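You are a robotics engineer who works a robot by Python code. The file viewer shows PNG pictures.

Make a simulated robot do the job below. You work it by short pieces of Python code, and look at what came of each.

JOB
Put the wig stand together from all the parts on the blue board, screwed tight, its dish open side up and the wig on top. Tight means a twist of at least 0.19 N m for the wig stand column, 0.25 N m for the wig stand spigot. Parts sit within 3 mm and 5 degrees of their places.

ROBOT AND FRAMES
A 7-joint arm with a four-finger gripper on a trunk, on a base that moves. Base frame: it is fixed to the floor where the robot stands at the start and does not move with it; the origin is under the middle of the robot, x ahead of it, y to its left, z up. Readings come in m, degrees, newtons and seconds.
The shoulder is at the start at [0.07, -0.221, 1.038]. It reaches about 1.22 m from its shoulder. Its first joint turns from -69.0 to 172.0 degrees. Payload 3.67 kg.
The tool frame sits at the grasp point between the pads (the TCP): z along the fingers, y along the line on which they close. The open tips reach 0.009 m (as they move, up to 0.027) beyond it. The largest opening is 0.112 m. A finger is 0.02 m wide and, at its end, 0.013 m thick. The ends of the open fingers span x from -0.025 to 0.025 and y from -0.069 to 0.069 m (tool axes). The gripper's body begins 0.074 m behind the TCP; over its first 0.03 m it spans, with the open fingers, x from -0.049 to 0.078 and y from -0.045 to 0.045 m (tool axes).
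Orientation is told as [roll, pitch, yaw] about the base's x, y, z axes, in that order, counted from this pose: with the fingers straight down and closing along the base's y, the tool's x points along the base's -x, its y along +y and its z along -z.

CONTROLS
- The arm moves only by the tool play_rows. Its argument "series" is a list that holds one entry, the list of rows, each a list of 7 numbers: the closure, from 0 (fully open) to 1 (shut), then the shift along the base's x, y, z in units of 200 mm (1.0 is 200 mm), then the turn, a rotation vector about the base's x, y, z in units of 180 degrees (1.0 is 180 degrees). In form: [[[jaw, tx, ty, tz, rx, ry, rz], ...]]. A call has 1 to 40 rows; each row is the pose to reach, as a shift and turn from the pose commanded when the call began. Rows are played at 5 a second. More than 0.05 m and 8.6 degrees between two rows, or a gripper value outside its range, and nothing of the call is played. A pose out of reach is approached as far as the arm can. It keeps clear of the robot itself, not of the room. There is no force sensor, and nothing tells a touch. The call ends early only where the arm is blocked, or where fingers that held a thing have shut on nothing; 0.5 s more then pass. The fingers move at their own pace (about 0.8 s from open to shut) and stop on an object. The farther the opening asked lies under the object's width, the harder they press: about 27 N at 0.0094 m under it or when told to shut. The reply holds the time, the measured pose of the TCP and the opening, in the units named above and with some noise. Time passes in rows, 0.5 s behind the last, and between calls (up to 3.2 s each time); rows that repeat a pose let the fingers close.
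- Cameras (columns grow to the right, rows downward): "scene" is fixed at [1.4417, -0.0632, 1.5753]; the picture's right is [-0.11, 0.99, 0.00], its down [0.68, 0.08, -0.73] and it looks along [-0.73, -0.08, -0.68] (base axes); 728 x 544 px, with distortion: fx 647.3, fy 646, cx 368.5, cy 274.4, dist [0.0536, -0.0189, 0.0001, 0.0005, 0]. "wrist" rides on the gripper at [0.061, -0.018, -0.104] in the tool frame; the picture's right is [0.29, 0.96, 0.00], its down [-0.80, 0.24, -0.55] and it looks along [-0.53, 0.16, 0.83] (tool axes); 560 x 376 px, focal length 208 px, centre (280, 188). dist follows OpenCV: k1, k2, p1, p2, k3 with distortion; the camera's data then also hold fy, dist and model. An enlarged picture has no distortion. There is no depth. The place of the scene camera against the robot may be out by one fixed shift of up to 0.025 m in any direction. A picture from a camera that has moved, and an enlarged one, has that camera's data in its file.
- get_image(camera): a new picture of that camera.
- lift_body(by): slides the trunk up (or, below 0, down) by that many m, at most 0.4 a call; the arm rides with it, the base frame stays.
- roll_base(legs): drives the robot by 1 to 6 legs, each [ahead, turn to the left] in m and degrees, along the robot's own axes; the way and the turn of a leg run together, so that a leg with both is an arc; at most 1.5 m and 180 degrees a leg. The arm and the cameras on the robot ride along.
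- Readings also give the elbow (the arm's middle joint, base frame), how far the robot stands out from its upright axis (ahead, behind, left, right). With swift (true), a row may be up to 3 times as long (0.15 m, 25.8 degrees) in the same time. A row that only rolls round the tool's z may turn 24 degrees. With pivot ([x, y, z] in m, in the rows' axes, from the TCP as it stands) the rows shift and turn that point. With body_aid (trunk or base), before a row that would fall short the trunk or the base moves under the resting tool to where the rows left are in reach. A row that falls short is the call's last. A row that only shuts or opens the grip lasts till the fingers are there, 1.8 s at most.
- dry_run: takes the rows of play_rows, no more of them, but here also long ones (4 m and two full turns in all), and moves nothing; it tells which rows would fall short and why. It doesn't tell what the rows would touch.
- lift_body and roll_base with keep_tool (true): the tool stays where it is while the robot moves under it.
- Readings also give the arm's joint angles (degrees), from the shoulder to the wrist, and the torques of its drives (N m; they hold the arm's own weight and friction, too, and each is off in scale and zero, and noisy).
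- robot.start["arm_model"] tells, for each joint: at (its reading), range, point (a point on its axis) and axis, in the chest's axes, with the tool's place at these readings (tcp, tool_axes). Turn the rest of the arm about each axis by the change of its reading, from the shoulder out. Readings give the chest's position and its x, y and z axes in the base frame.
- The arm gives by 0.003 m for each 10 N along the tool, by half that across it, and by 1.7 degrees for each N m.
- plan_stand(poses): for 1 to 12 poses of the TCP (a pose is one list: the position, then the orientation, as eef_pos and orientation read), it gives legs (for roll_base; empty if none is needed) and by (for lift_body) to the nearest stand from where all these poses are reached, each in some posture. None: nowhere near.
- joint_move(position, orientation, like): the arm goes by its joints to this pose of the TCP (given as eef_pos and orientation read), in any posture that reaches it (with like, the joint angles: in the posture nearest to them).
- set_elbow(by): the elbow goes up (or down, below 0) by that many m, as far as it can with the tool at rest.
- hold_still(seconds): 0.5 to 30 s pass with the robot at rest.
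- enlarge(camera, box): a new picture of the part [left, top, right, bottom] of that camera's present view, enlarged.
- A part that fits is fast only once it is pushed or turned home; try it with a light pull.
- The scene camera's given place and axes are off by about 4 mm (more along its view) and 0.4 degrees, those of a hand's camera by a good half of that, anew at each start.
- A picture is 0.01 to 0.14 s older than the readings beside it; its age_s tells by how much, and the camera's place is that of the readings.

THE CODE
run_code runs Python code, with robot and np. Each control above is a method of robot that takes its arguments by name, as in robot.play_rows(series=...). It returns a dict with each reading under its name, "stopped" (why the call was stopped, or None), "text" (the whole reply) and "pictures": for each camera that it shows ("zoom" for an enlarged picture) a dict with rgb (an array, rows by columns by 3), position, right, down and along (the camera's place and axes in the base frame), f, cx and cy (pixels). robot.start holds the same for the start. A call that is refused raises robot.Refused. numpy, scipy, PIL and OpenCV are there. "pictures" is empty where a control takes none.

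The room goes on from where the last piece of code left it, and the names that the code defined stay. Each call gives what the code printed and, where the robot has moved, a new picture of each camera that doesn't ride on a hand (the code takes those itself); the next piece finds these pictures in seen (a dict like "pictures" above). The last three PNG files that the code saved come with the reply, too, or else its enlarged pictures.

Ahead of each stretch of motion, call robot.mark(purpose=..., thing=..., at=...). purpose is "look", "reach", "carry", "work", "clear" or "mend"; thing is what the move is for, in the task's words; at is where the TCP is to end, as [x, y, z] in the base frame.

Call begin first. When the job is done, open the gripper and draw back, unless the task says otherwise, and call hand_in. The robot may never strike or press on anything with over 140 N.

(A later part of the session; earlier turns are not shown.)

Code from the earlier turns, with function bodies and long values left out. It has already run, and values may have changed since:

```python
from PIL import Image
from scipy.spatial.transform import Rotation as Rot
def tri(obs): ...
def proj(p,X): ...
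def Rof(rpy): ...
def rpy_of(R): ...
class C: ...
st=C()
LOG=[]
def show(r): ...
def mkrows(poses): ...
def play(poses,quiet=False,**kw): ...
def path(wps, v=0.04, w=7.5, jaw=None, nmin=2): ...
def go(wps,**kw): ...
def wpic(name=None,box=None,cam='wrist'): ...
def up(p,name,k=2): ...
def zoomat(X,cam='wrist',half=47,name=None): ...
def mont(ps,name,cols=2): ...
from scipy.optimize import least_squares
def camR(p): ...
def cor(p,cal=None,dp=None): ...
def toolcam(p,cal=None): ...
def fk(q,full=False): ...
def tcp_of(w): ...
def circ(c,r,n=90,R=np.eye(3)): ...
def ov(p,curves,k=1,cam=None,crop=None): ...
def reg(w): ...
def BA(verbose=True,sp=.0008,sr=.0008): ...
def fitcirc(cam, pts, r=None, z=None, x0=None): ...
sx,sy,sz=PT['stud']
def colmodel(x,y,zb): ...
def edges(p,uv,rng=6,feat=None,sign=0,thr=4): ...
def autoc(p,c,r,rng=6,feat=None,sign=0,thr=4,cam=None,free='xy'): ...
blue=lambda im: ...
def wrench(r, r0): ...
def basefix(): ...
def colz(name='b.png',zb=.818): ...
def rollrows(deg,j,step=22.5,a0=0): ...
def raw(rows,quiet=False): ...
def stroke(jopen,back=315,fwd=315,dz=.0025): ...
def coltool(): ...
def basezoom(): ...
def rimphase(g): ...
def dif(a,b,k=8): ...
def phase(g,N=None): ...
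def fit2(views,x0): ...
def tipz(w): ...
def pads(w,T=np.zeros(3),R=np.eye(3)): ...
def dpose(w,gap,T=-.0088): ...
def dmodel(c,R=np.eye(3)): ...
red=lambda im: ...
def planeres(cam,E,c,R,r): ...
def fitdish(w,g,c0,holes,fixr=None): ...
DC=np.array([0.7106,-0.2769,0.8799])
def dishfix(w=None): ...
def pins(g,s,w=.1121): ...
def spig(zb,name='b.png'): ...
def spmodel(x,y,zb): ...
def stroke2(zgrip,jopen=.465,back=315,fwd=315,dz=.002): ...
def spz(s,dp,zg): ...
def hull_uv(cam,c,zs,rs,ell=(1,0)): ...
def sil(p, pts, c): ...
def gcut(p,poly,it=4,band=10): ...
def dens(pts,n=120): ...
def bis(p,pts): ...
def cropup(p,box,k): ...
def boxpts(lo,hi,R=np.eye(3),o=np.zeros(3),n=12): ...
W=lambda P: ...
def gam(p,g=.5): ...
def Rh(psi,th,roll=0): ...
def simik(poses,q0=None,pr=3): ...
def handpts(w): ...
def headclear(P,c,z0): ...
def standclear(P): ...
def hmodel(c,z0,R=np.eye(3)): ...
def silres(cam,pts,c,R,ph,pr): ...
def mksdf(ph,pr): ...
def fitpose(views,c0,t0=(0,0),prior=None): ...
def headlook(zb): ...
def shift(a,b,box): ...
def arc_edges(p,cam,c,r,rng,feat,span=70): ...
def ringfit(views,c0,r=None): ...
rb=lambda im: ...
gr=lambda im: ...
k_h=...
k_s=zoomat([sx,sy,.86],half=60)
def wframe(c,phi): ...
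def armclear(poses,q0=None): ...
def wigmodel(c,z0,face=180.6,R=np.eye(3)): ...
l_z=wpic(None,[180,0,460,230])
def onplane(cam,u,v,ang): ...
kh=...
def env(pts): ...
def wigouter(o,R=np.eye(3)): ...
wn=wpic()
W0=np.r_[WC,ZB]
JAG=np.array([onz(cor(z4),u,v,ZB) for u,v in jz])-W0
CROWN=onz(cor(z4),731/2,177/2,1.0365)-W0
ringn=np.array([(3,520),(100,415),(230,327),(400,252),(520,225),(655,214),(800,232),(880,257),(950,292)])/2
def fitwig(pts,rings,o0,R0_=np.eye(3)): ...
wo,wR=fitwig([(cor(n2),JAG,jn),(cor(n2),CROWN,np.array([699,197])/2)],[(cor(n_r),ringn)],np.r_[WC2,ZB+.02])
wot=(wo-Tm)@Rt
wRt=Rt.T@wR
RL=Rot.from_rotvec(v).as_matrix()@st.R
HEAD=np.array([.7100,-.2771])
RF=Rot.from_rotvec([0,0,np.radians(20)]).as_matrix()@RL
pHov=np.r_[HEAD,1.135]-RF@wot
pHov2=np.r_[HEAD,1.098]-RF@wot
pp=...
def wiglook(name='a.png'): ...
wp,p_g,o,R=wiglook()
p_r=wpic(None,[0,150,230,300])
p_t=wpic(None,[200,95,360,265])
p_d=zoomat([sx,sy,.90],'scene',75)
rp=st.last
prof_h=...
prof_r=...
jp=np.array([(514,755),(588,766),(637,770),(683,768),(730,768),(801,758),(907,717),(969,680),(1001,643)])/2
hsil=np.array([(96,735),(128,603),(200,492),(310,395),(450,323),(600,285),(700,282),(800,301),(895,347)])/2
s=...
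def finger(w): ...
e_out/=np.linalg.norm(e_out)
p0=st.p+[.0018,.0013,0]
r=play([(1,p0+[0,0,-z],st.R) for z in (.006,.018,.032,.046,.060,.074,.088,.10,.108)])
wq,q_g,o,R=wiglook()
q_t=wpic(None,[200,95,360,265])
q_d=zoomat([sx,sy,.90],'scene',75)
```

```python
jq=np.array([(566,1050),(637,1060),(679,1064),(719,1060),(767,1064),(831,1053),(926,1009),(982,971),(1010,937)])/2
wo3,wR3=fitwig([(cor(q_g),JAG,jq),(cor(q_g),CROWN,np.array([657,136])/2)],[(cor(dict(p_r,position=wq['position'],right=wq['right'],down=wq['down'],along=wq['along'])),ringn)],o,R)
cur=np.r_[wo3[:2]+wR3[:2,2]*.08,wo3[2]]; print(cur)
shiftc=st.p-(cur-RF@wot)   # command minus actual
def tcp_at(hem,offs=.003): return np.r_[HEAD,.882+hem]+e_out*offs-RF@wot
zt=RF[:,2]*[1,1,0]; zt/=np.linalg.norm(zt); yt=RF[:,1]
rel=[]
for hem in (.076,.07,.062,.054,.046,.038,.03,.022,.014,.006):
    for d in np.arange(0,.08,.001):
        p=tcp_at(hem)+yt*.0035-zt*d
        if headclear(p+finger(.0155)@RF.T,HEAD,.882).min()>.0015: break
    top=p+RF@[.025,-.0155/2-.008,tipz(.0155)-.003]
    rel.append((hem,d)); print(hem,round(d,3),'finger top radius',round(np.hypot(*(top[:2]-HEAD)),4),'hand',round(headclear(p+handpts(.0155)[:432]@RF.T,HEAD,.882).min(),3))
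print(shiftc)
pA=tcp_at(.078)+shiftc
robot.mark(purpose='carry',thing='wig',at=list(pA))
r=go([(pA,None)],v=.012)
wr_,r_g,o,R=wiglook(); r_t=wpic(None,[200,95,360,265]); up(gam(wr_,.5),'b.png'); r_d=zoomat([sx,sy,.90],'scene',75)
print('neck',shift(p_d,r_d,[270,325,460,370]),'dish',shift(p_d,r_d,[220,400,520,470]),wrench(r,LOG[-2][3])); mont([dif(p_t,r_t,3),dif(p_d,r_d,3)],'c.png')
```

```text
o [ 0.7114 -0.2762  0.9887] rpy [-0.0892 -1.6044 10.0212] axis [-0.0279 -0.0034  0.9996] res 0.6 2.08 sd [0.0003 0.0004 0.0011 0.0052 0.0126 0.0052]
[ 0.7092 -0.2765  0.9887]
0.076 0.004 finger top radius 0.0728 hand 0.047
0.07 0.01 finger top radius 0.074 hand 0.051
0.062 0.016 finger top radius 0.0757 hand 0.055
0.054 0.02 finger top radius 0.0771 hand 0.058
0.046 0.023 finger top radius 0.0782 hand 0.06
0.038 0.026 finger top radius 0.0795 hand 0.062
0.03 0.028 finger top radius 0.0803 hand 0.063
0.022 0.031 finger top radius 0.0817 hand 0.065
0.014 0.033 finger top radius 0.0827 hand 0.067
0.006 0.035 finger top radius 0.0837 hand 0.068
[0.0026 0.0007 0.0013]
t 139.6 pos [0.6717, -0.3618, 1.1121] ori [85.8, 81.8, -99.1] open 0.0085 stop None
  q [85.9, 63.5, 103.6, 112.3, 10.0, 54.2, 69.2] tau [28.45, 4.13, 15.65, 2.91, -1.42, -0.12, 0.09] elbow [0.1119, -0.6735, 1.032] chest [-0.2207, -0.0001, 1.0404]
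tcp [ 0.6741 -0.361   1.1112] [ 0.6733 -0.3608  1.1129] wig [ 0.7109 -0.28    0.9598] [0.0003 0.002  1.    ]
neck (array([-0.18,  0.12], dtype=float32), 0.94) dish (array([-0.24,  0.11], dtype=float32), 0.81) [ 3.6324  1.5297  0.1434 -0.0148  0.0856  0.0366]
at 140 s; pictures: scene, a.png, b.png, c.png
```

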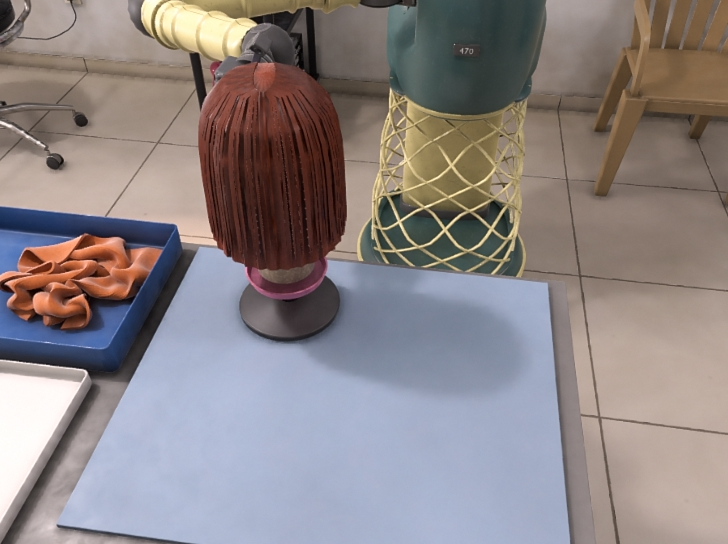

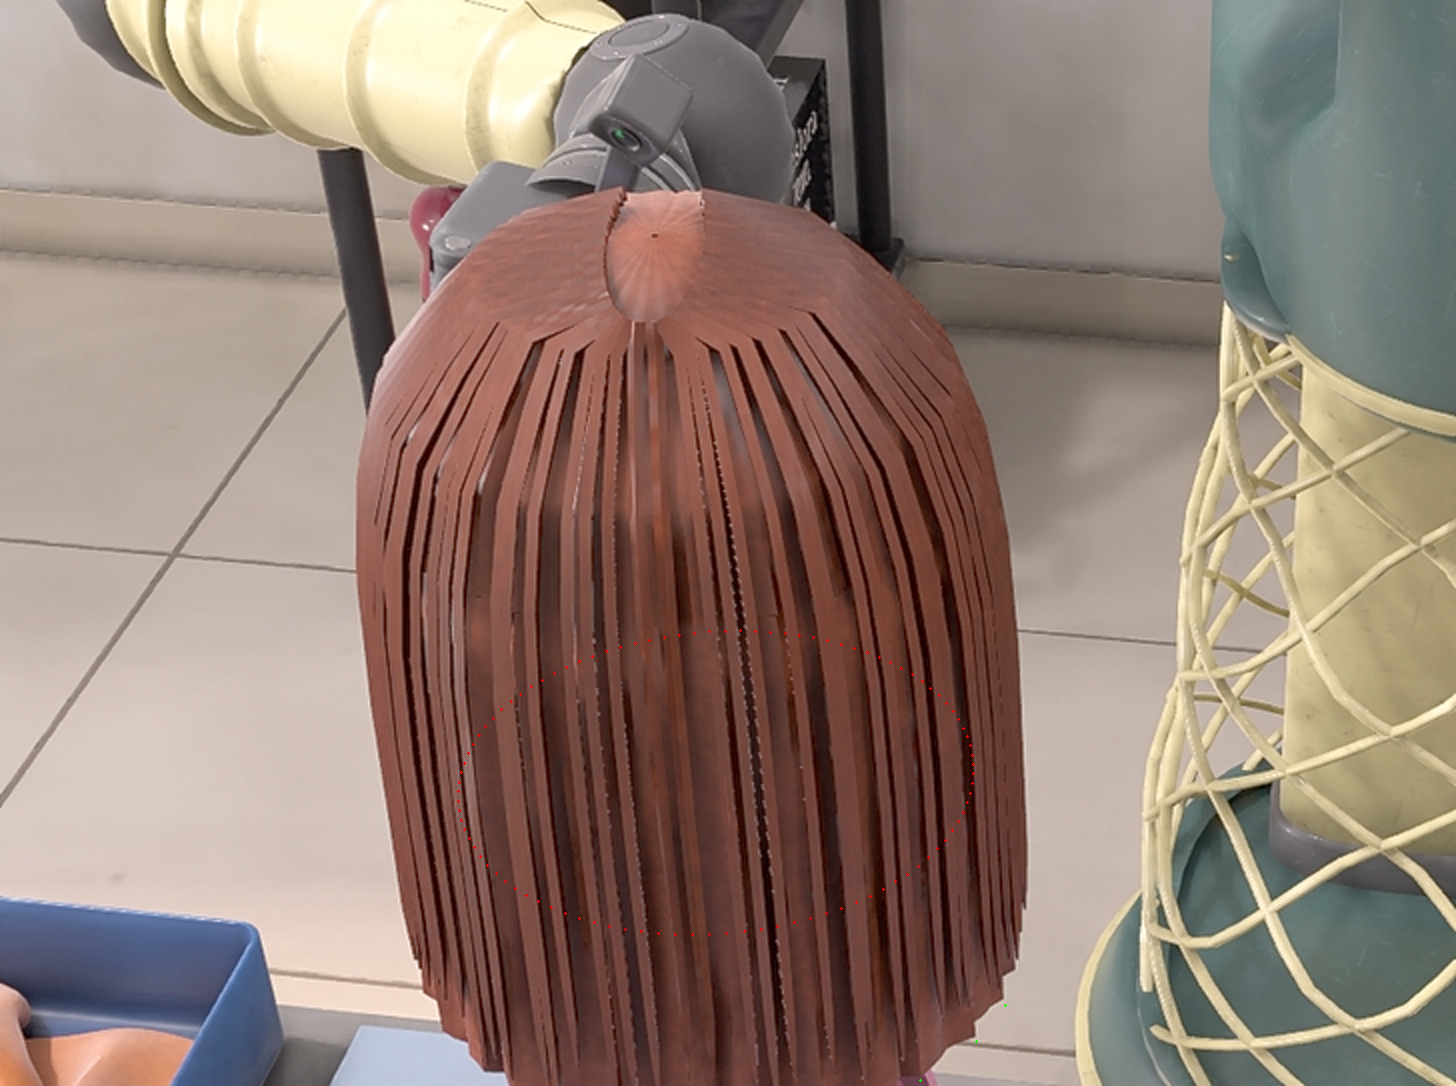

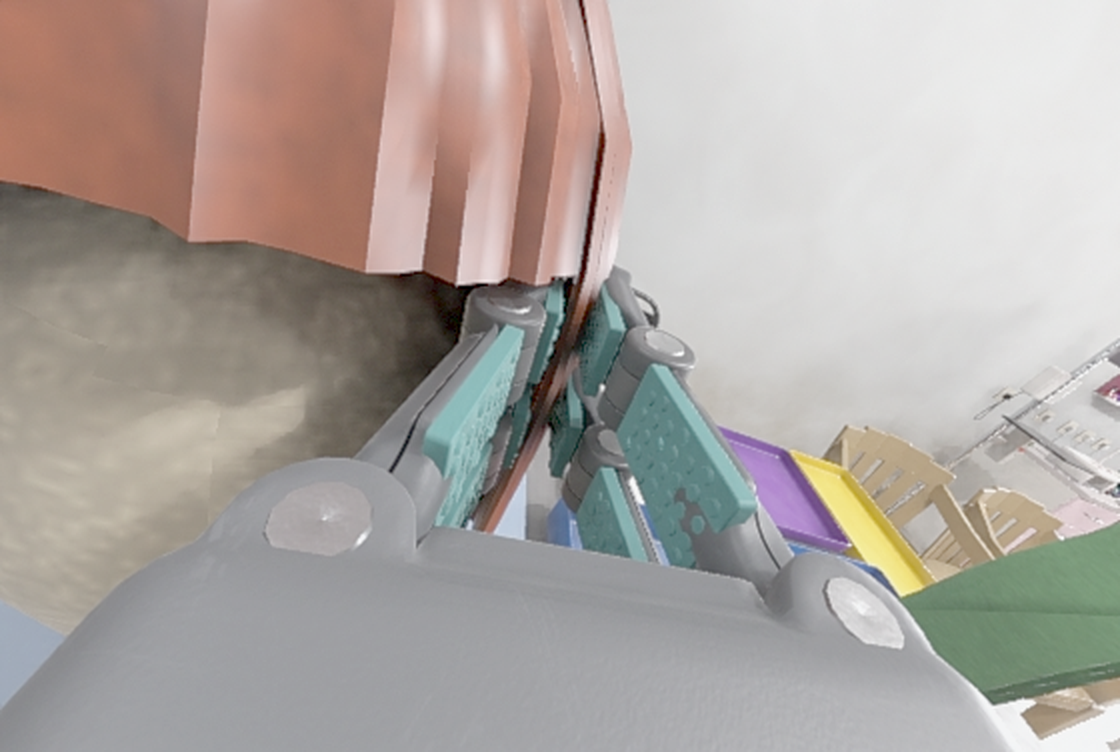

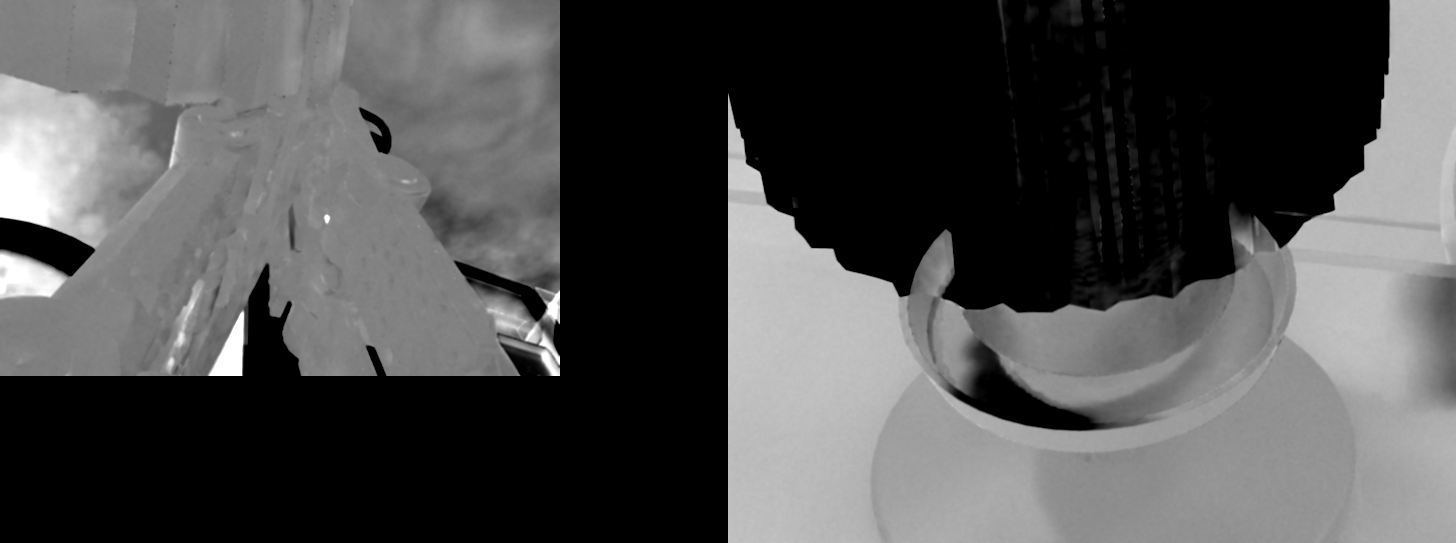

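```python
poses=[(.884,pA+yt*.001,RF),(.884,pA+yt*.002-zt*.002,RF)]
for hem,d in rel: poses.append((.862,tcp_at(hem)+shiftc+yt*.0035-zt*(d+.0015),RF))
robot.mark(purpose='carry',thing='wig',at=list(poses[-1][1]))
r=play(poses)
ws_=wpic(); reg(ws_); up(gam(ws_,.5),'b.png'); s_g=wpic(None,[100,85,450,350],'scene'); up(gam(s_g,.7),'a.png')
```

```text
t 142.5 pos [0.6357, -0.3634, 1.0527] ori [104.4, 83.5, -82.2] open 0.0208 stop None
  q [79.3, 66.5, 103.4, 117.8, -0.6, 57.2, 78.6] tau [11.6, 2.74, 2.43, 7.85, 1.92, -1.06, -1.64] elbow [0.0847, -0.685, 1.0024] chest [-0.2215, -0.0001, 1.0399]
at 142 s; pictures: scene, b.png, a.png
```

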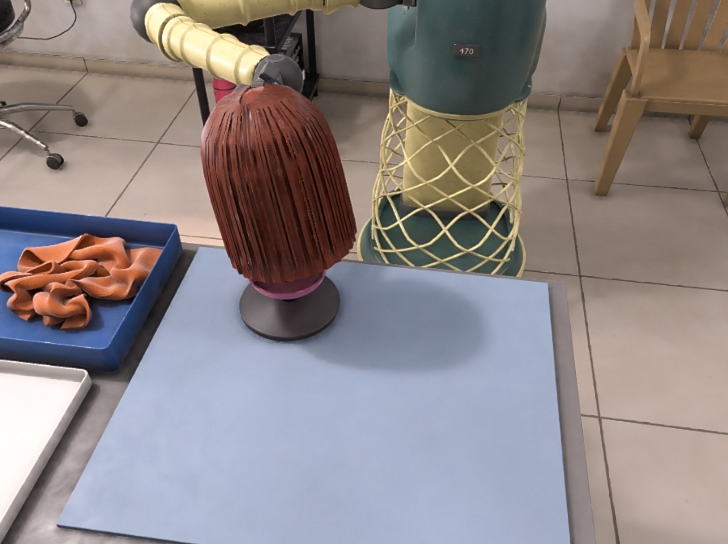

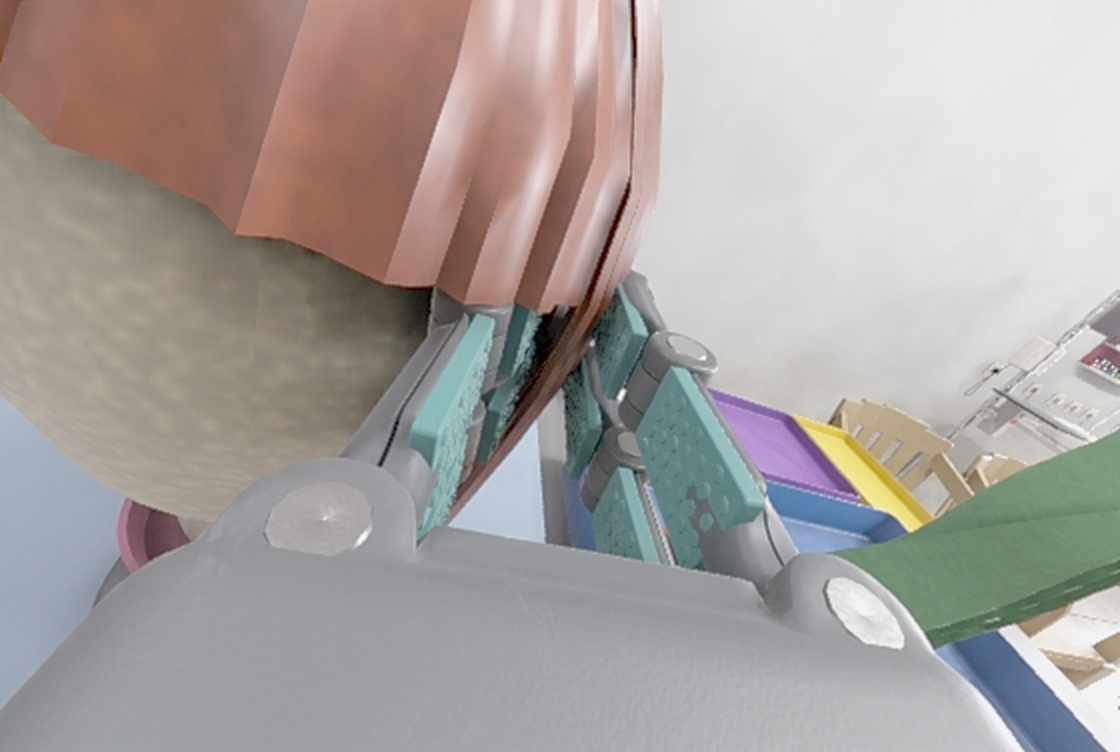

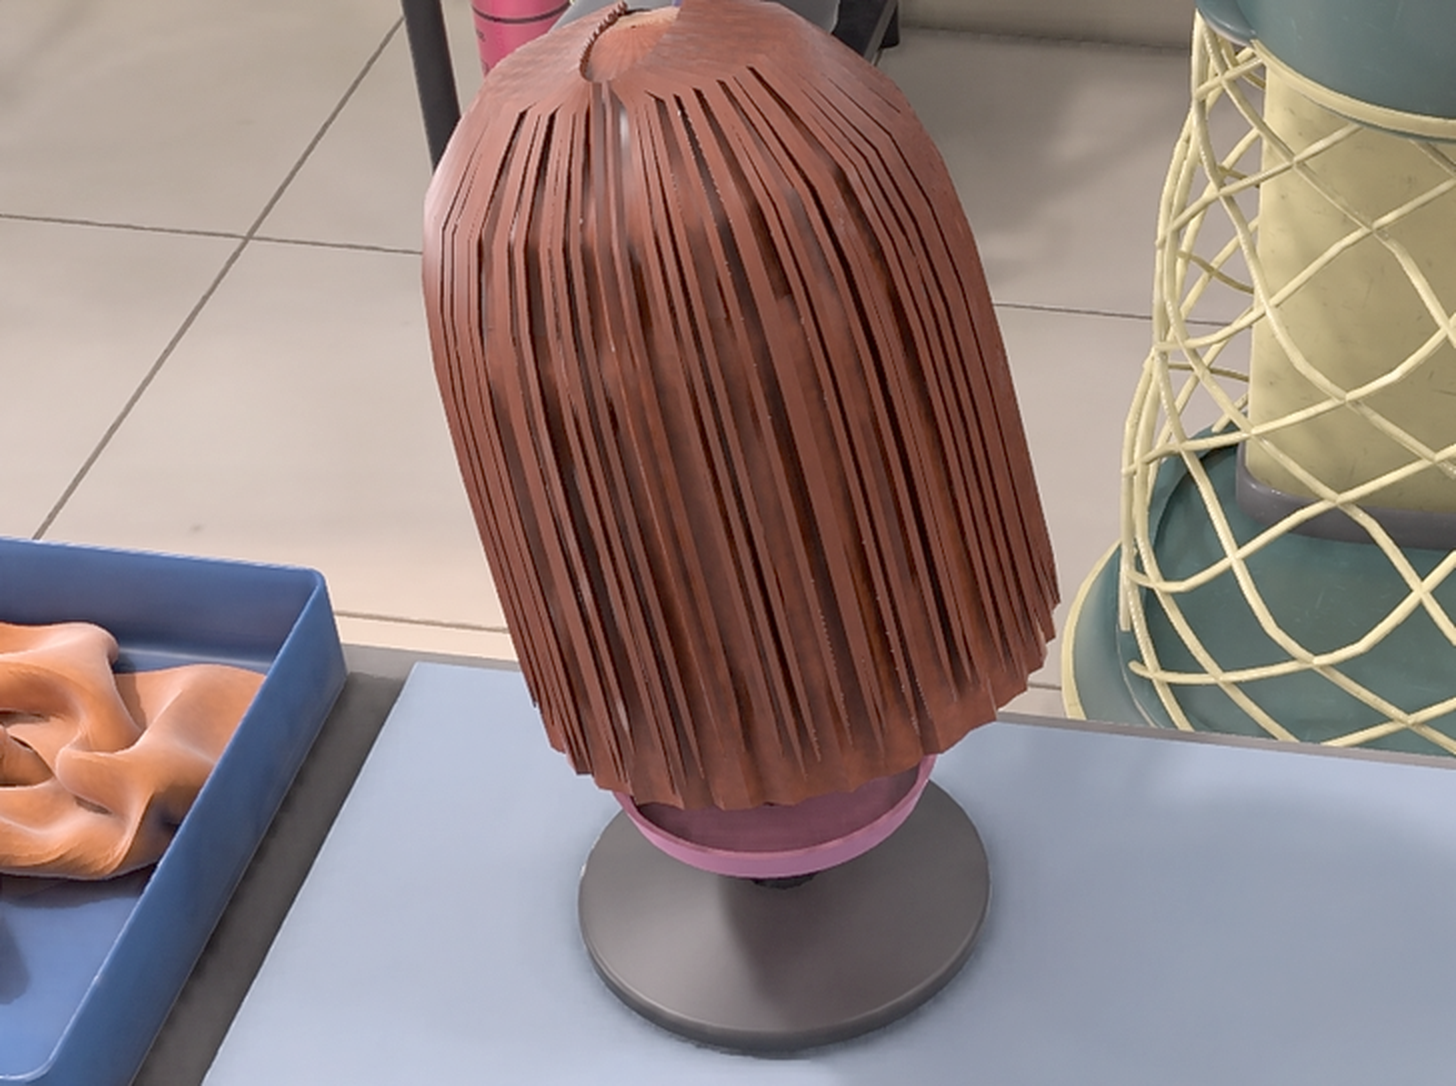

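```python
s_d=zoomat([sx,sy,.90],'scene',75); print('dish',shift(p_d,s_d,[220,400,520,470]),'base',shift(p_d,s_d,[130,400,230,540]),shift(p_d,s_d,[540,340,650,540]))
s_g=wpic(None,[120,65,440,305],'scene'); up(gam(s_g,.7),'a.png'); mont([gam(s_d,.7),dif(p_d,s_d,2)],'c.png'); s_t=wpic(None,[200,95,360,265]); up(gam(s_t,.5),'b.png')
T,Rt=tcp_of(ws_); print(T,st.p,np.degrees(Rot.from_matrix(Rt@st.R.T).as_rotvec()),wrench(r,LOG[-2][3]))
```

```text
dish (array([-0.23, -0.22], dtype=float32), 0.65) base (array([ 0.07, -0.19], dtype=float32), 1.0) (array([0.18, 0.22], dtype=float32), 0.96)
[ 0.6364 -0.3633  1.0521] [ 0.6366 -0.3611  1.0414] [ 1.5032 -2.32   -1.5678] [10.9515 -1.8363 18.6709  1.6424 -1.1028 -1.2127]
at 142 s; pictures: a.png, c.png, b.png
```

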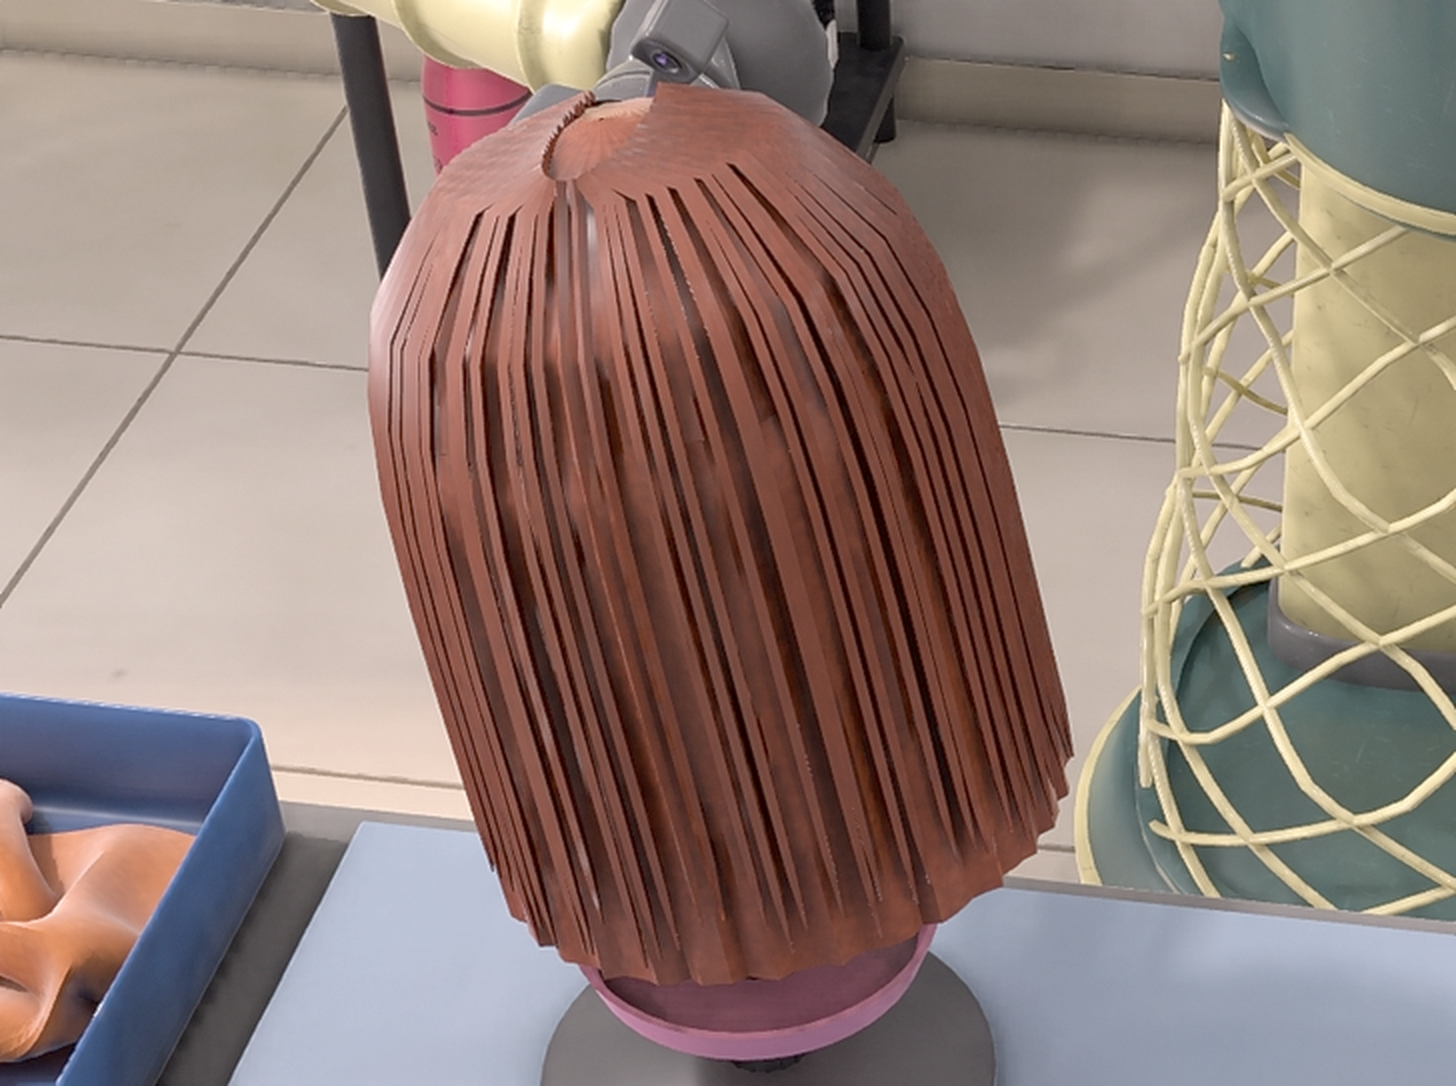

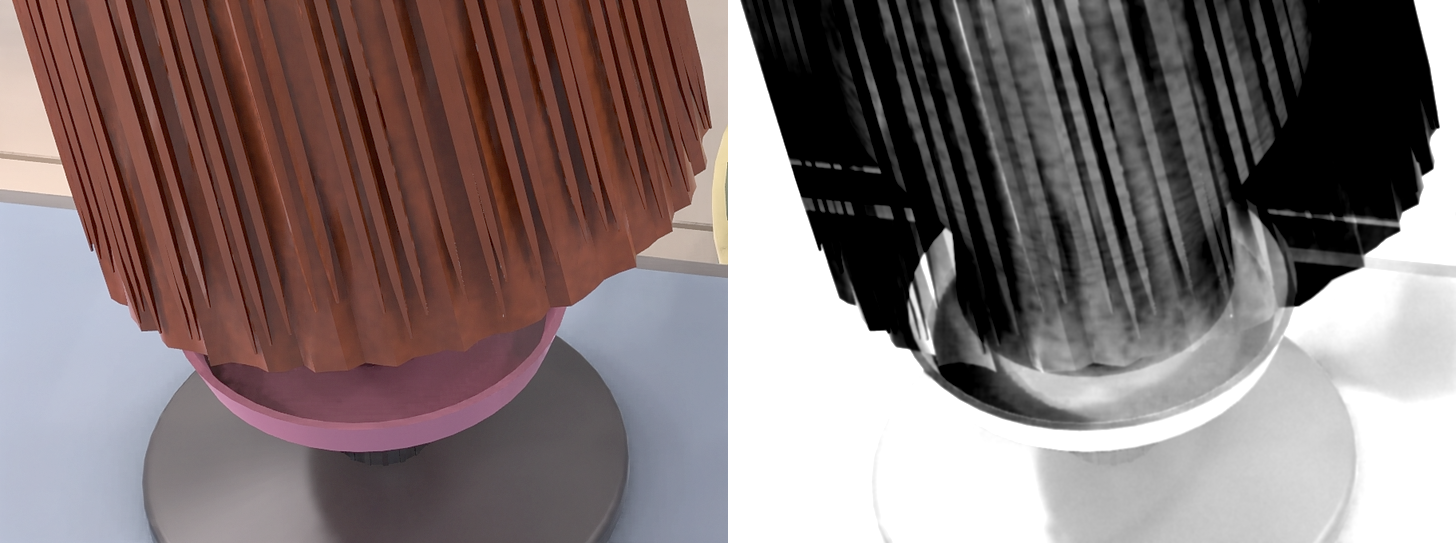

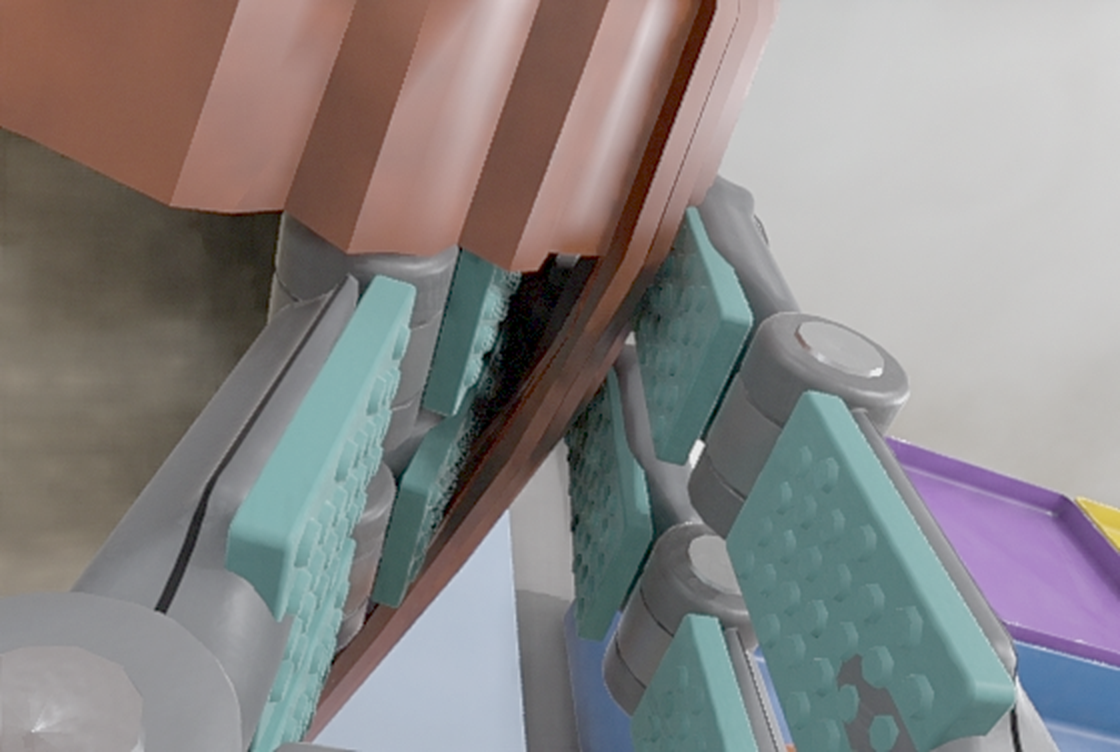

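```python
js=np.array([(604,980),(660,981),(700,986),(731,984),(781,979),(838,961),(940,922),(1003,885),(1038,852)])/2
# fringe corner points in the wig frame, from the two wrist views before the wig was moved and in the grip
Tn,Rn_=tcp_of(wn)
def camin(p,o,R):
    c=cor(p); c=dict(c); c['position']=(c['position']-o)@R
    for k in('right','down','along'): c[k]=c[k]@R
    return c
fl=[(140,332),(262,352),(334,360),(398,361)]; fm=[(189,241),(366,273),(456,284),(536,286)]
FR=[]
for a,b in zip(fl,fm):
    X,e=tri([(camin(l_z,W0,np.eye(3)),a[0]/2,a[1]/2),(camin(wn,wo,wR),b[0]/2,b[1]/2)]); FR.append(X); print(X,np.hypot(*X[:2]),e)
FR=np.array(FR); fs=np.array([(236,234),(385,282),(464,305),(543,314)])/2
wo4,wR4=fitwig([(cor(s_g),JAG,js),(cor(s_g),CROWN,np.array([603,113])/2),(cor(ws_),FR,fs)],[],np.r_[HEAD,.92],Rot.from_euler('z',10,degrees=True).as_matrix())
Image.fromarray(ov(gam(s_g,.7),[wo4+JAG@wR4.T,wo4+CROWN[None]@wR4.T],2)).save('a.png')
print('hole',wo4+wR4@CROWN,'axis point at h .13',wo4+wR4[:,2]*.13)
print('wig centre in tool',(wo4+wR4[:,2]*.15-T)@Rt,'TCP in wig',(T-wo4)@wR4,'before',-wot@wRt)
print('finger-head',headclear(T+finger(.0208)@Rt.T,HEAD,.882).min())
def lining(face=180.6):
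    a=np.radians(face+np.linspace(60,300,49)); hh=np.linspace(0,.18,19); rr=np.interp(hh,[0,.06,.14,.18],[.0875,.087,.086,.077])
    return np.array([[r*np.cos(k),r*np.sin(k),h] for r,h in zip(rr,hh) for k in a])
LIN=lining(); c=headclear(wo4+LIN@wR4.T,HEAD,.882); print('lining-head',c.min(),LIN[c.argmin()])
Image.fromarray(ov(gam(ws_,.5),[circ([*HEAD,.882+h],np.interp(h,prof_h,prof_r),150) for h in(.1,.12,.14)]+[circ(DC,.066,150),wo4+FR@wR4.T],2)).save('b.png')
```

```text
[-0.0895 -0.0029  0.1794] 0.08958971990901037 [0.00021106487849516858, 0.00021106487849514882]
[-0.084  -0.0213  0.1788] 0.08663999281108786 [5.523349293866855e-05, 5.5233492938715574e-05]
[-0.0795 -0.0348  0.1789] 0.08674607555081687 [6.429473192054893e-05, 6.429473192054784e-05]
[-0.068  -0.0522  0.1783] 0.08576814258955517 [0.00021062698042575718, 0.0002106269804257456]
o [ 0.7117 -0.2605  0.9233] rpy [ 11.2587 -10.051    1.4423] axis [-0.1662 -0.1995  0.9657] res 0.81 1.91 sd [0.0021 0.0007 0.0011 0.0062 0.0101 0.0049]
hole [ 0.6705 -0.3096  1.1624] axis point at h .13 [ 0.6901 -0.2864  1.0489]
wig centre in tool [ 0.0236 -0.076   0.0421] TCP in wig [-0.0542 -0.0715  0.1574] before [-0.052  -0.0736  0.1517]
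finger-head 0.001676567490413894
lining-head -0.015101854663083366 [0.0784 0.0295 0.15  ]
at 142 s; pictures: a.png, b.png
```

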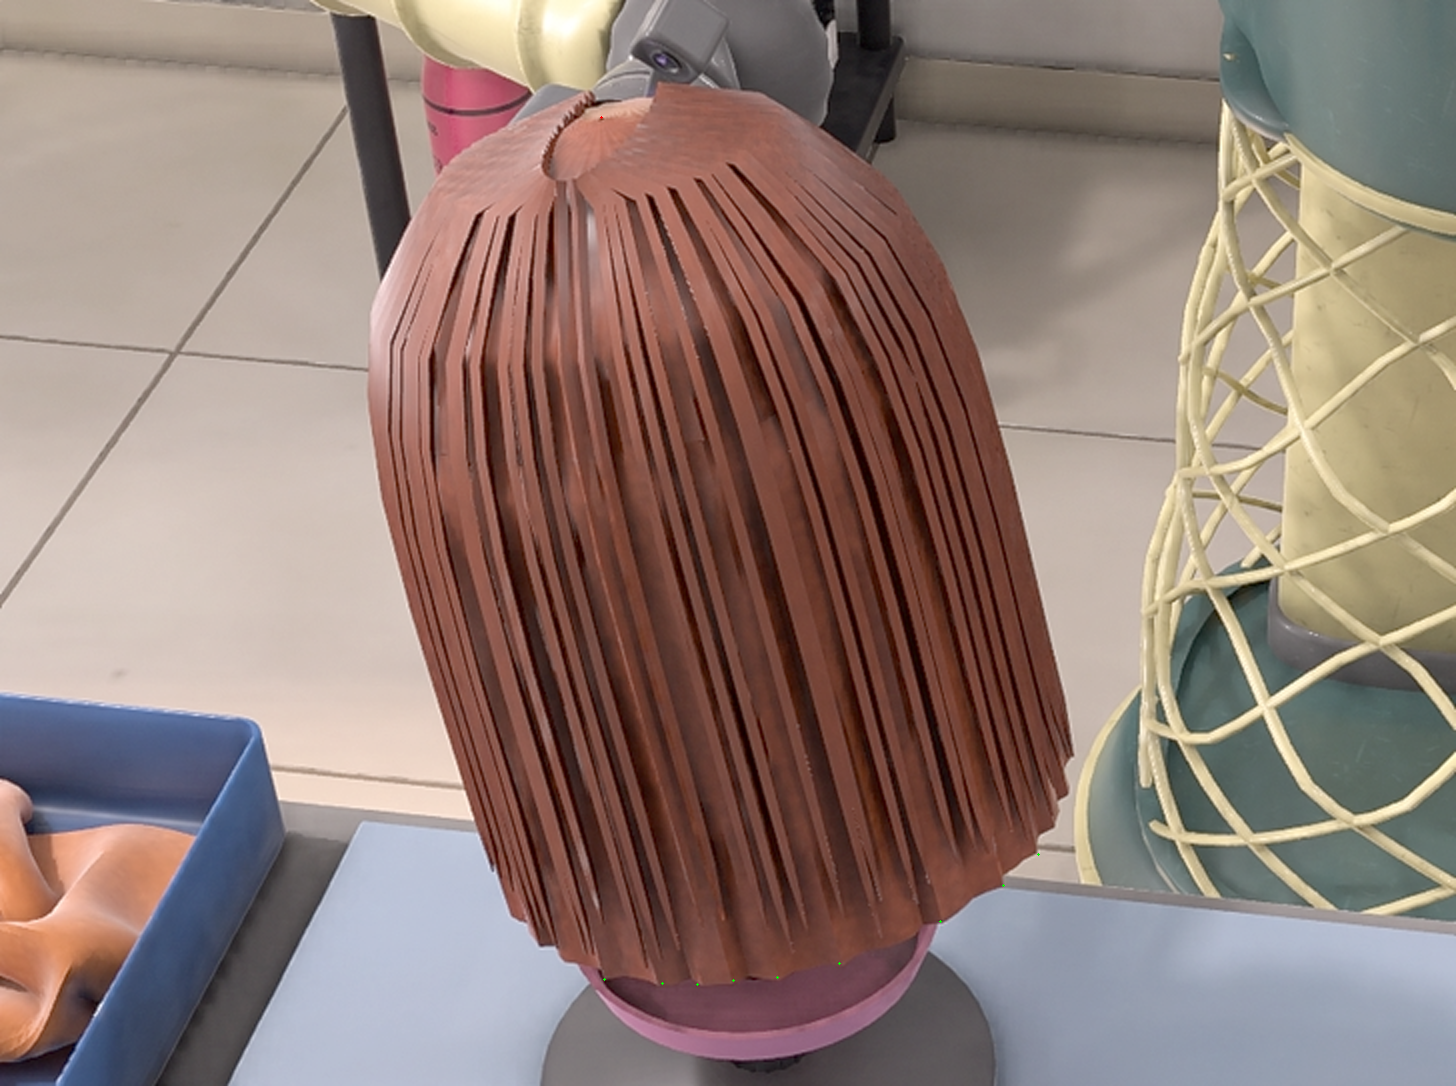

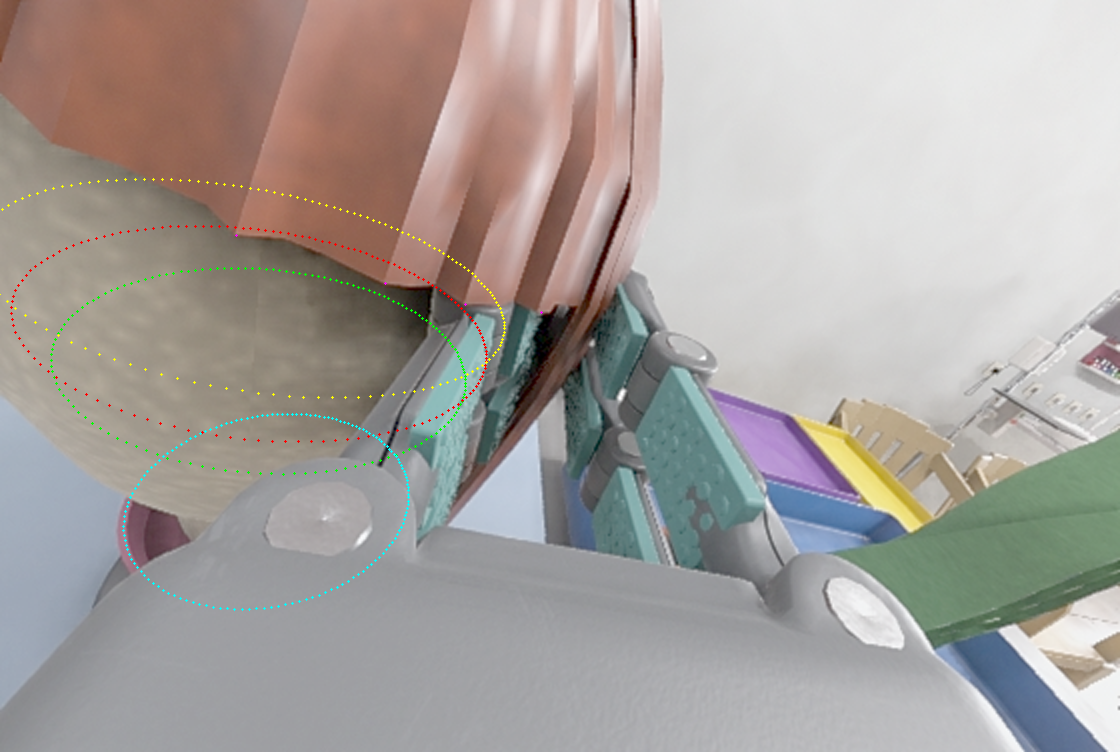

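```python
s_h=wpic(None,[0,180,150,320]); Image.fromarray(ov(gam(s_h,.55),[circ(DC,.066,150),circ([*HEAD,.883],.0455,100),circ([sx,sy,.798],.085,200)],2)).save('a.png')
hsl=np.array([(2,394),(28,424),(60,455),(120,494),(170,512),(212,520)])/2
def f(x):
    R=Rot.from_rotvec([x[0],x[1],0]).as_matrix(); c=np.r_[HEAD,.882+.024*np.hypot(*x)]
    return np.r_[silres(cor(ws_),hsl,c,R,prof_h,prof_r)]
for ty in np.arange(-10,0,1.):
    best=min([(np.abs(f(np.radians([tx,ty]))).mean(),tx) for tx in np.arange(-6,8,.5)]); R=Rot.from_rotvec(np.radians([best[1],ty,0])).as_matrix(); c=np.r_[HEAD,.884]
    hcl=lambda P: headclear((P-c)@R,np.zeros(2),0).min()
    print(ty,np.round(best,2),'finger',round(hcl(T+finger(.0208)@Rt.T),4),'lining',round(hcl(wo4+LIN@wR4.T),4))
s_d2=wpic(None,[228,250,350,340],'scene'); up(gam(s_d2,.5),'b.png')
```

```text
-10.0 [2.07 6.5 ] finger -0.0287 lining -0.0092
-9.0 [1.85 5.5 ] finger -0.0248 lining -0.0059
-8.0 [1.84 4.  ] finger -0.0195 lining -0.0016
-7.0 [1.89 2.5 ] finger -0.0142 lining 0.003
-6.0 [2.1 0.5] finger -0.008 lining -0.003
-5.0 [ 2.44 -1.  ] finger -0.0031 lining -0.008
-4.0 [ 2.83 -3.  ] finger 0.0029 lining -0.0139
-3.0 [ 3.11 -4.5 ] finger 0.0077 lining -0.0186
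-2.0 [ 3.37 -6.  ] finger 0.0123 lining -0.0239
-1.0 [ 4.1 -6. ] finger 0.0135 lining -0.0255
at 142 s; pictures: a.png, b.png
```

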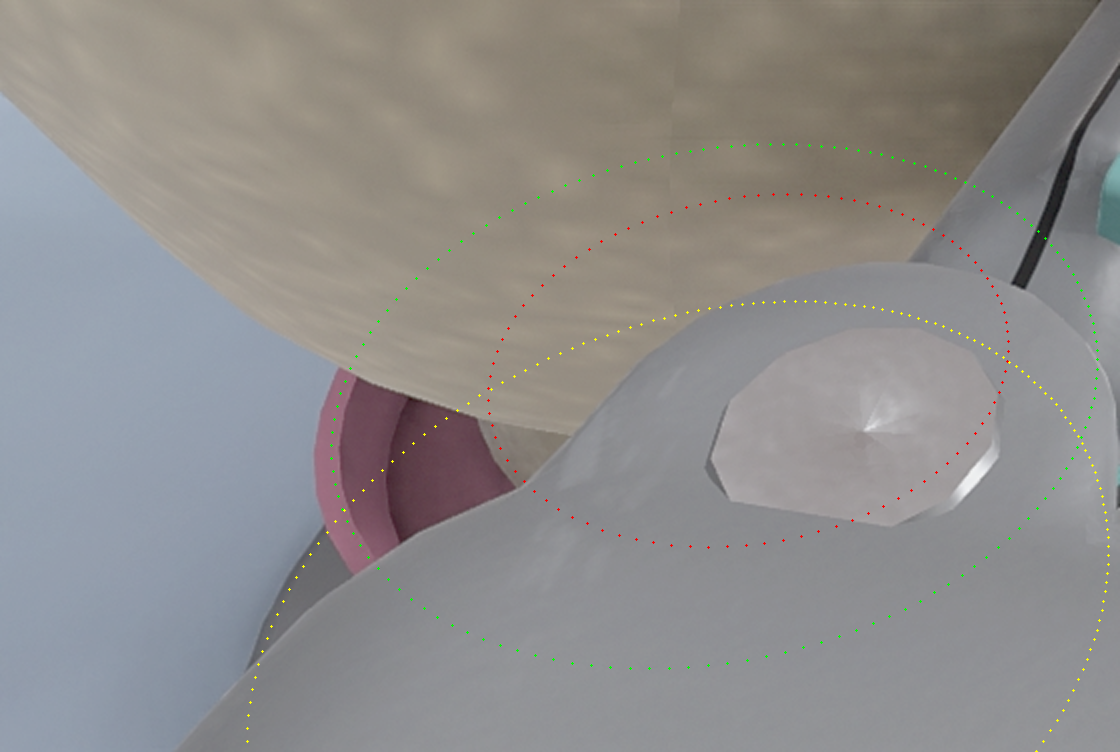

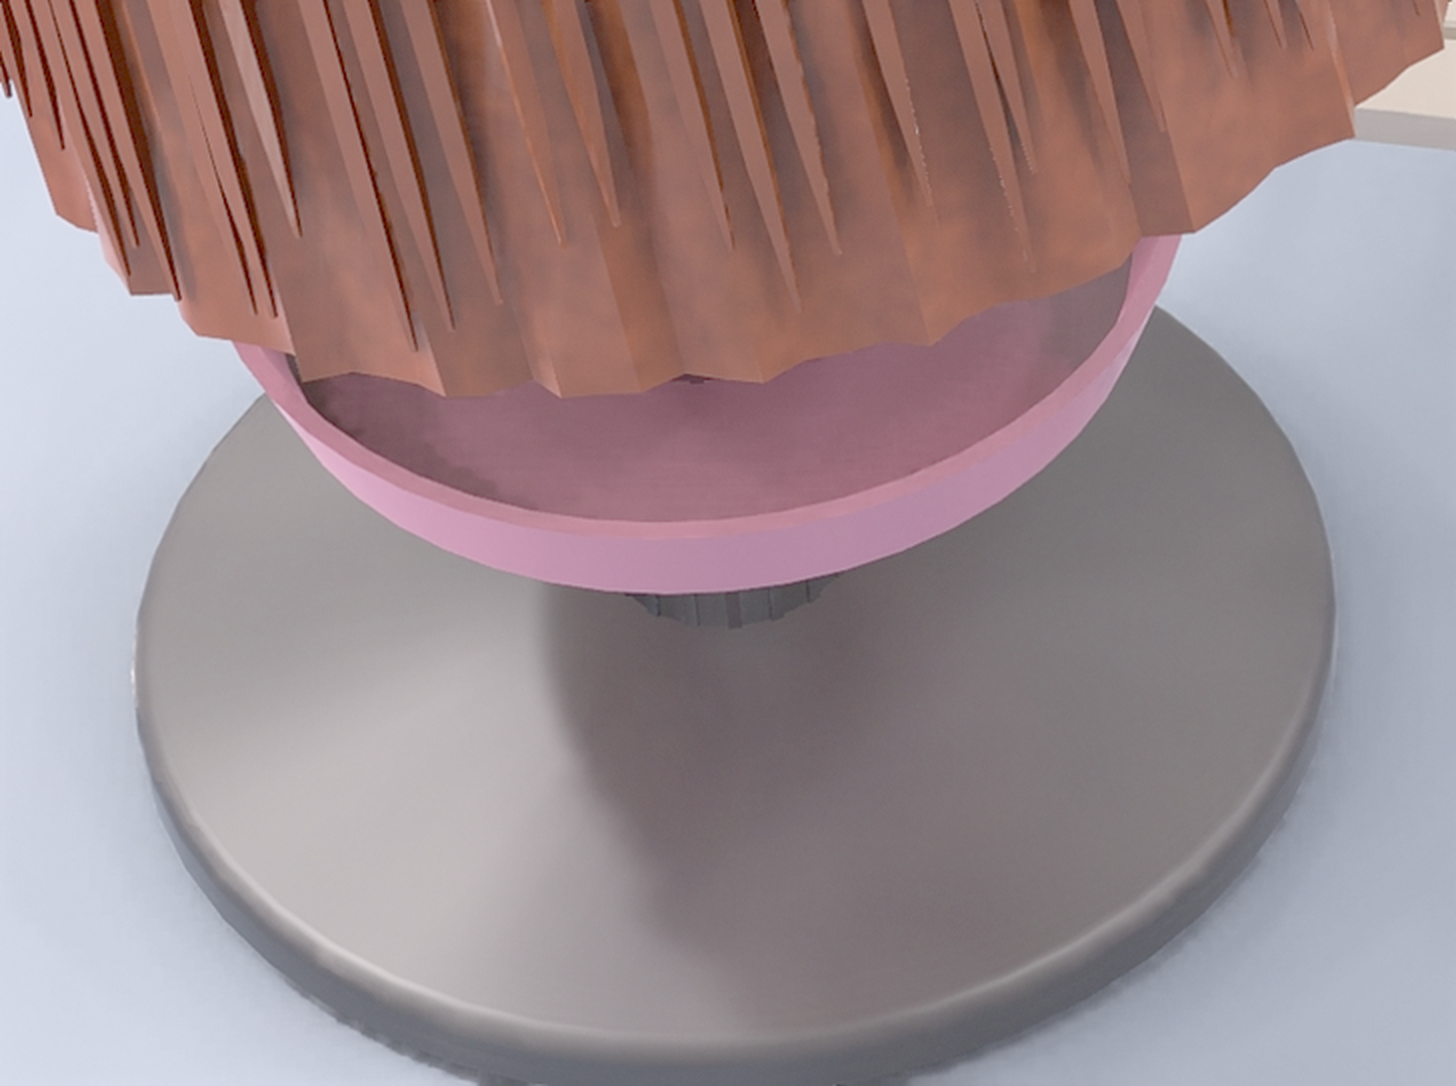

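```python
p0=st.p.copy(); rs=st.last; rfree=LOG[-2][3]
robot.mark(purpose='mend',thing='wig',at=list(p0+[.012,-.009,.012]))
ops=[.024,.031,.038,.045]; poses=[(1-w/.112,p0+[.012*(k+1)/4,-.001-.008*(k+1)/4,min(.012,.007*(k+1))],RF) for k,w in enumerate(ops)]
r=play(poses)
def look2():
    w=wpic(); reg(w); T,Rt=tcp_of(w); print(T,st.p,np.degrees(Rot.from_matrix(Rt@st.R.T).as_rotvec()),wrench(st.last,rfree))
    g=wpic(None,[120,75,440,315],'scene'); up(gam(g,.7),'a.png')
    Image.fromarray(ov(gam(w,.5),[circ([*HEAD,.882+h],np.interp(h,prof_h,prof_r),150) for h in(.1,.12,.14)]+[circ(DC,.066,150)],2)).save('b.png'); return w,g
wt,t_g=look2()
```

```text
t 143.7 pos [0.6467, -0.3726, 1.0574] ori [84.9, 82.1, -100.4] open 0.0452 stop None
  q [81.5, 66.8, 102.7, 116.0, 4.2, 54.3, 74.4] tau [19.73, 1.99, 10.46, 4.33, -0.01, -0.43, -0.43] elbow [0.0846, -0.6873, 1.0136] chest [-0.2211, -0.0003, 1.0397]
[ 0.6473 -0.3725  1.0584] [ 0.6486 -0.3701  1.0534] [ 0.1672  0.1001 -0.3611] [ 0.7423 -2.4358  8.8146  0.5008 -0.1317 -0.0731]
at 144 s; pictures: scene, a.png, b.png
```

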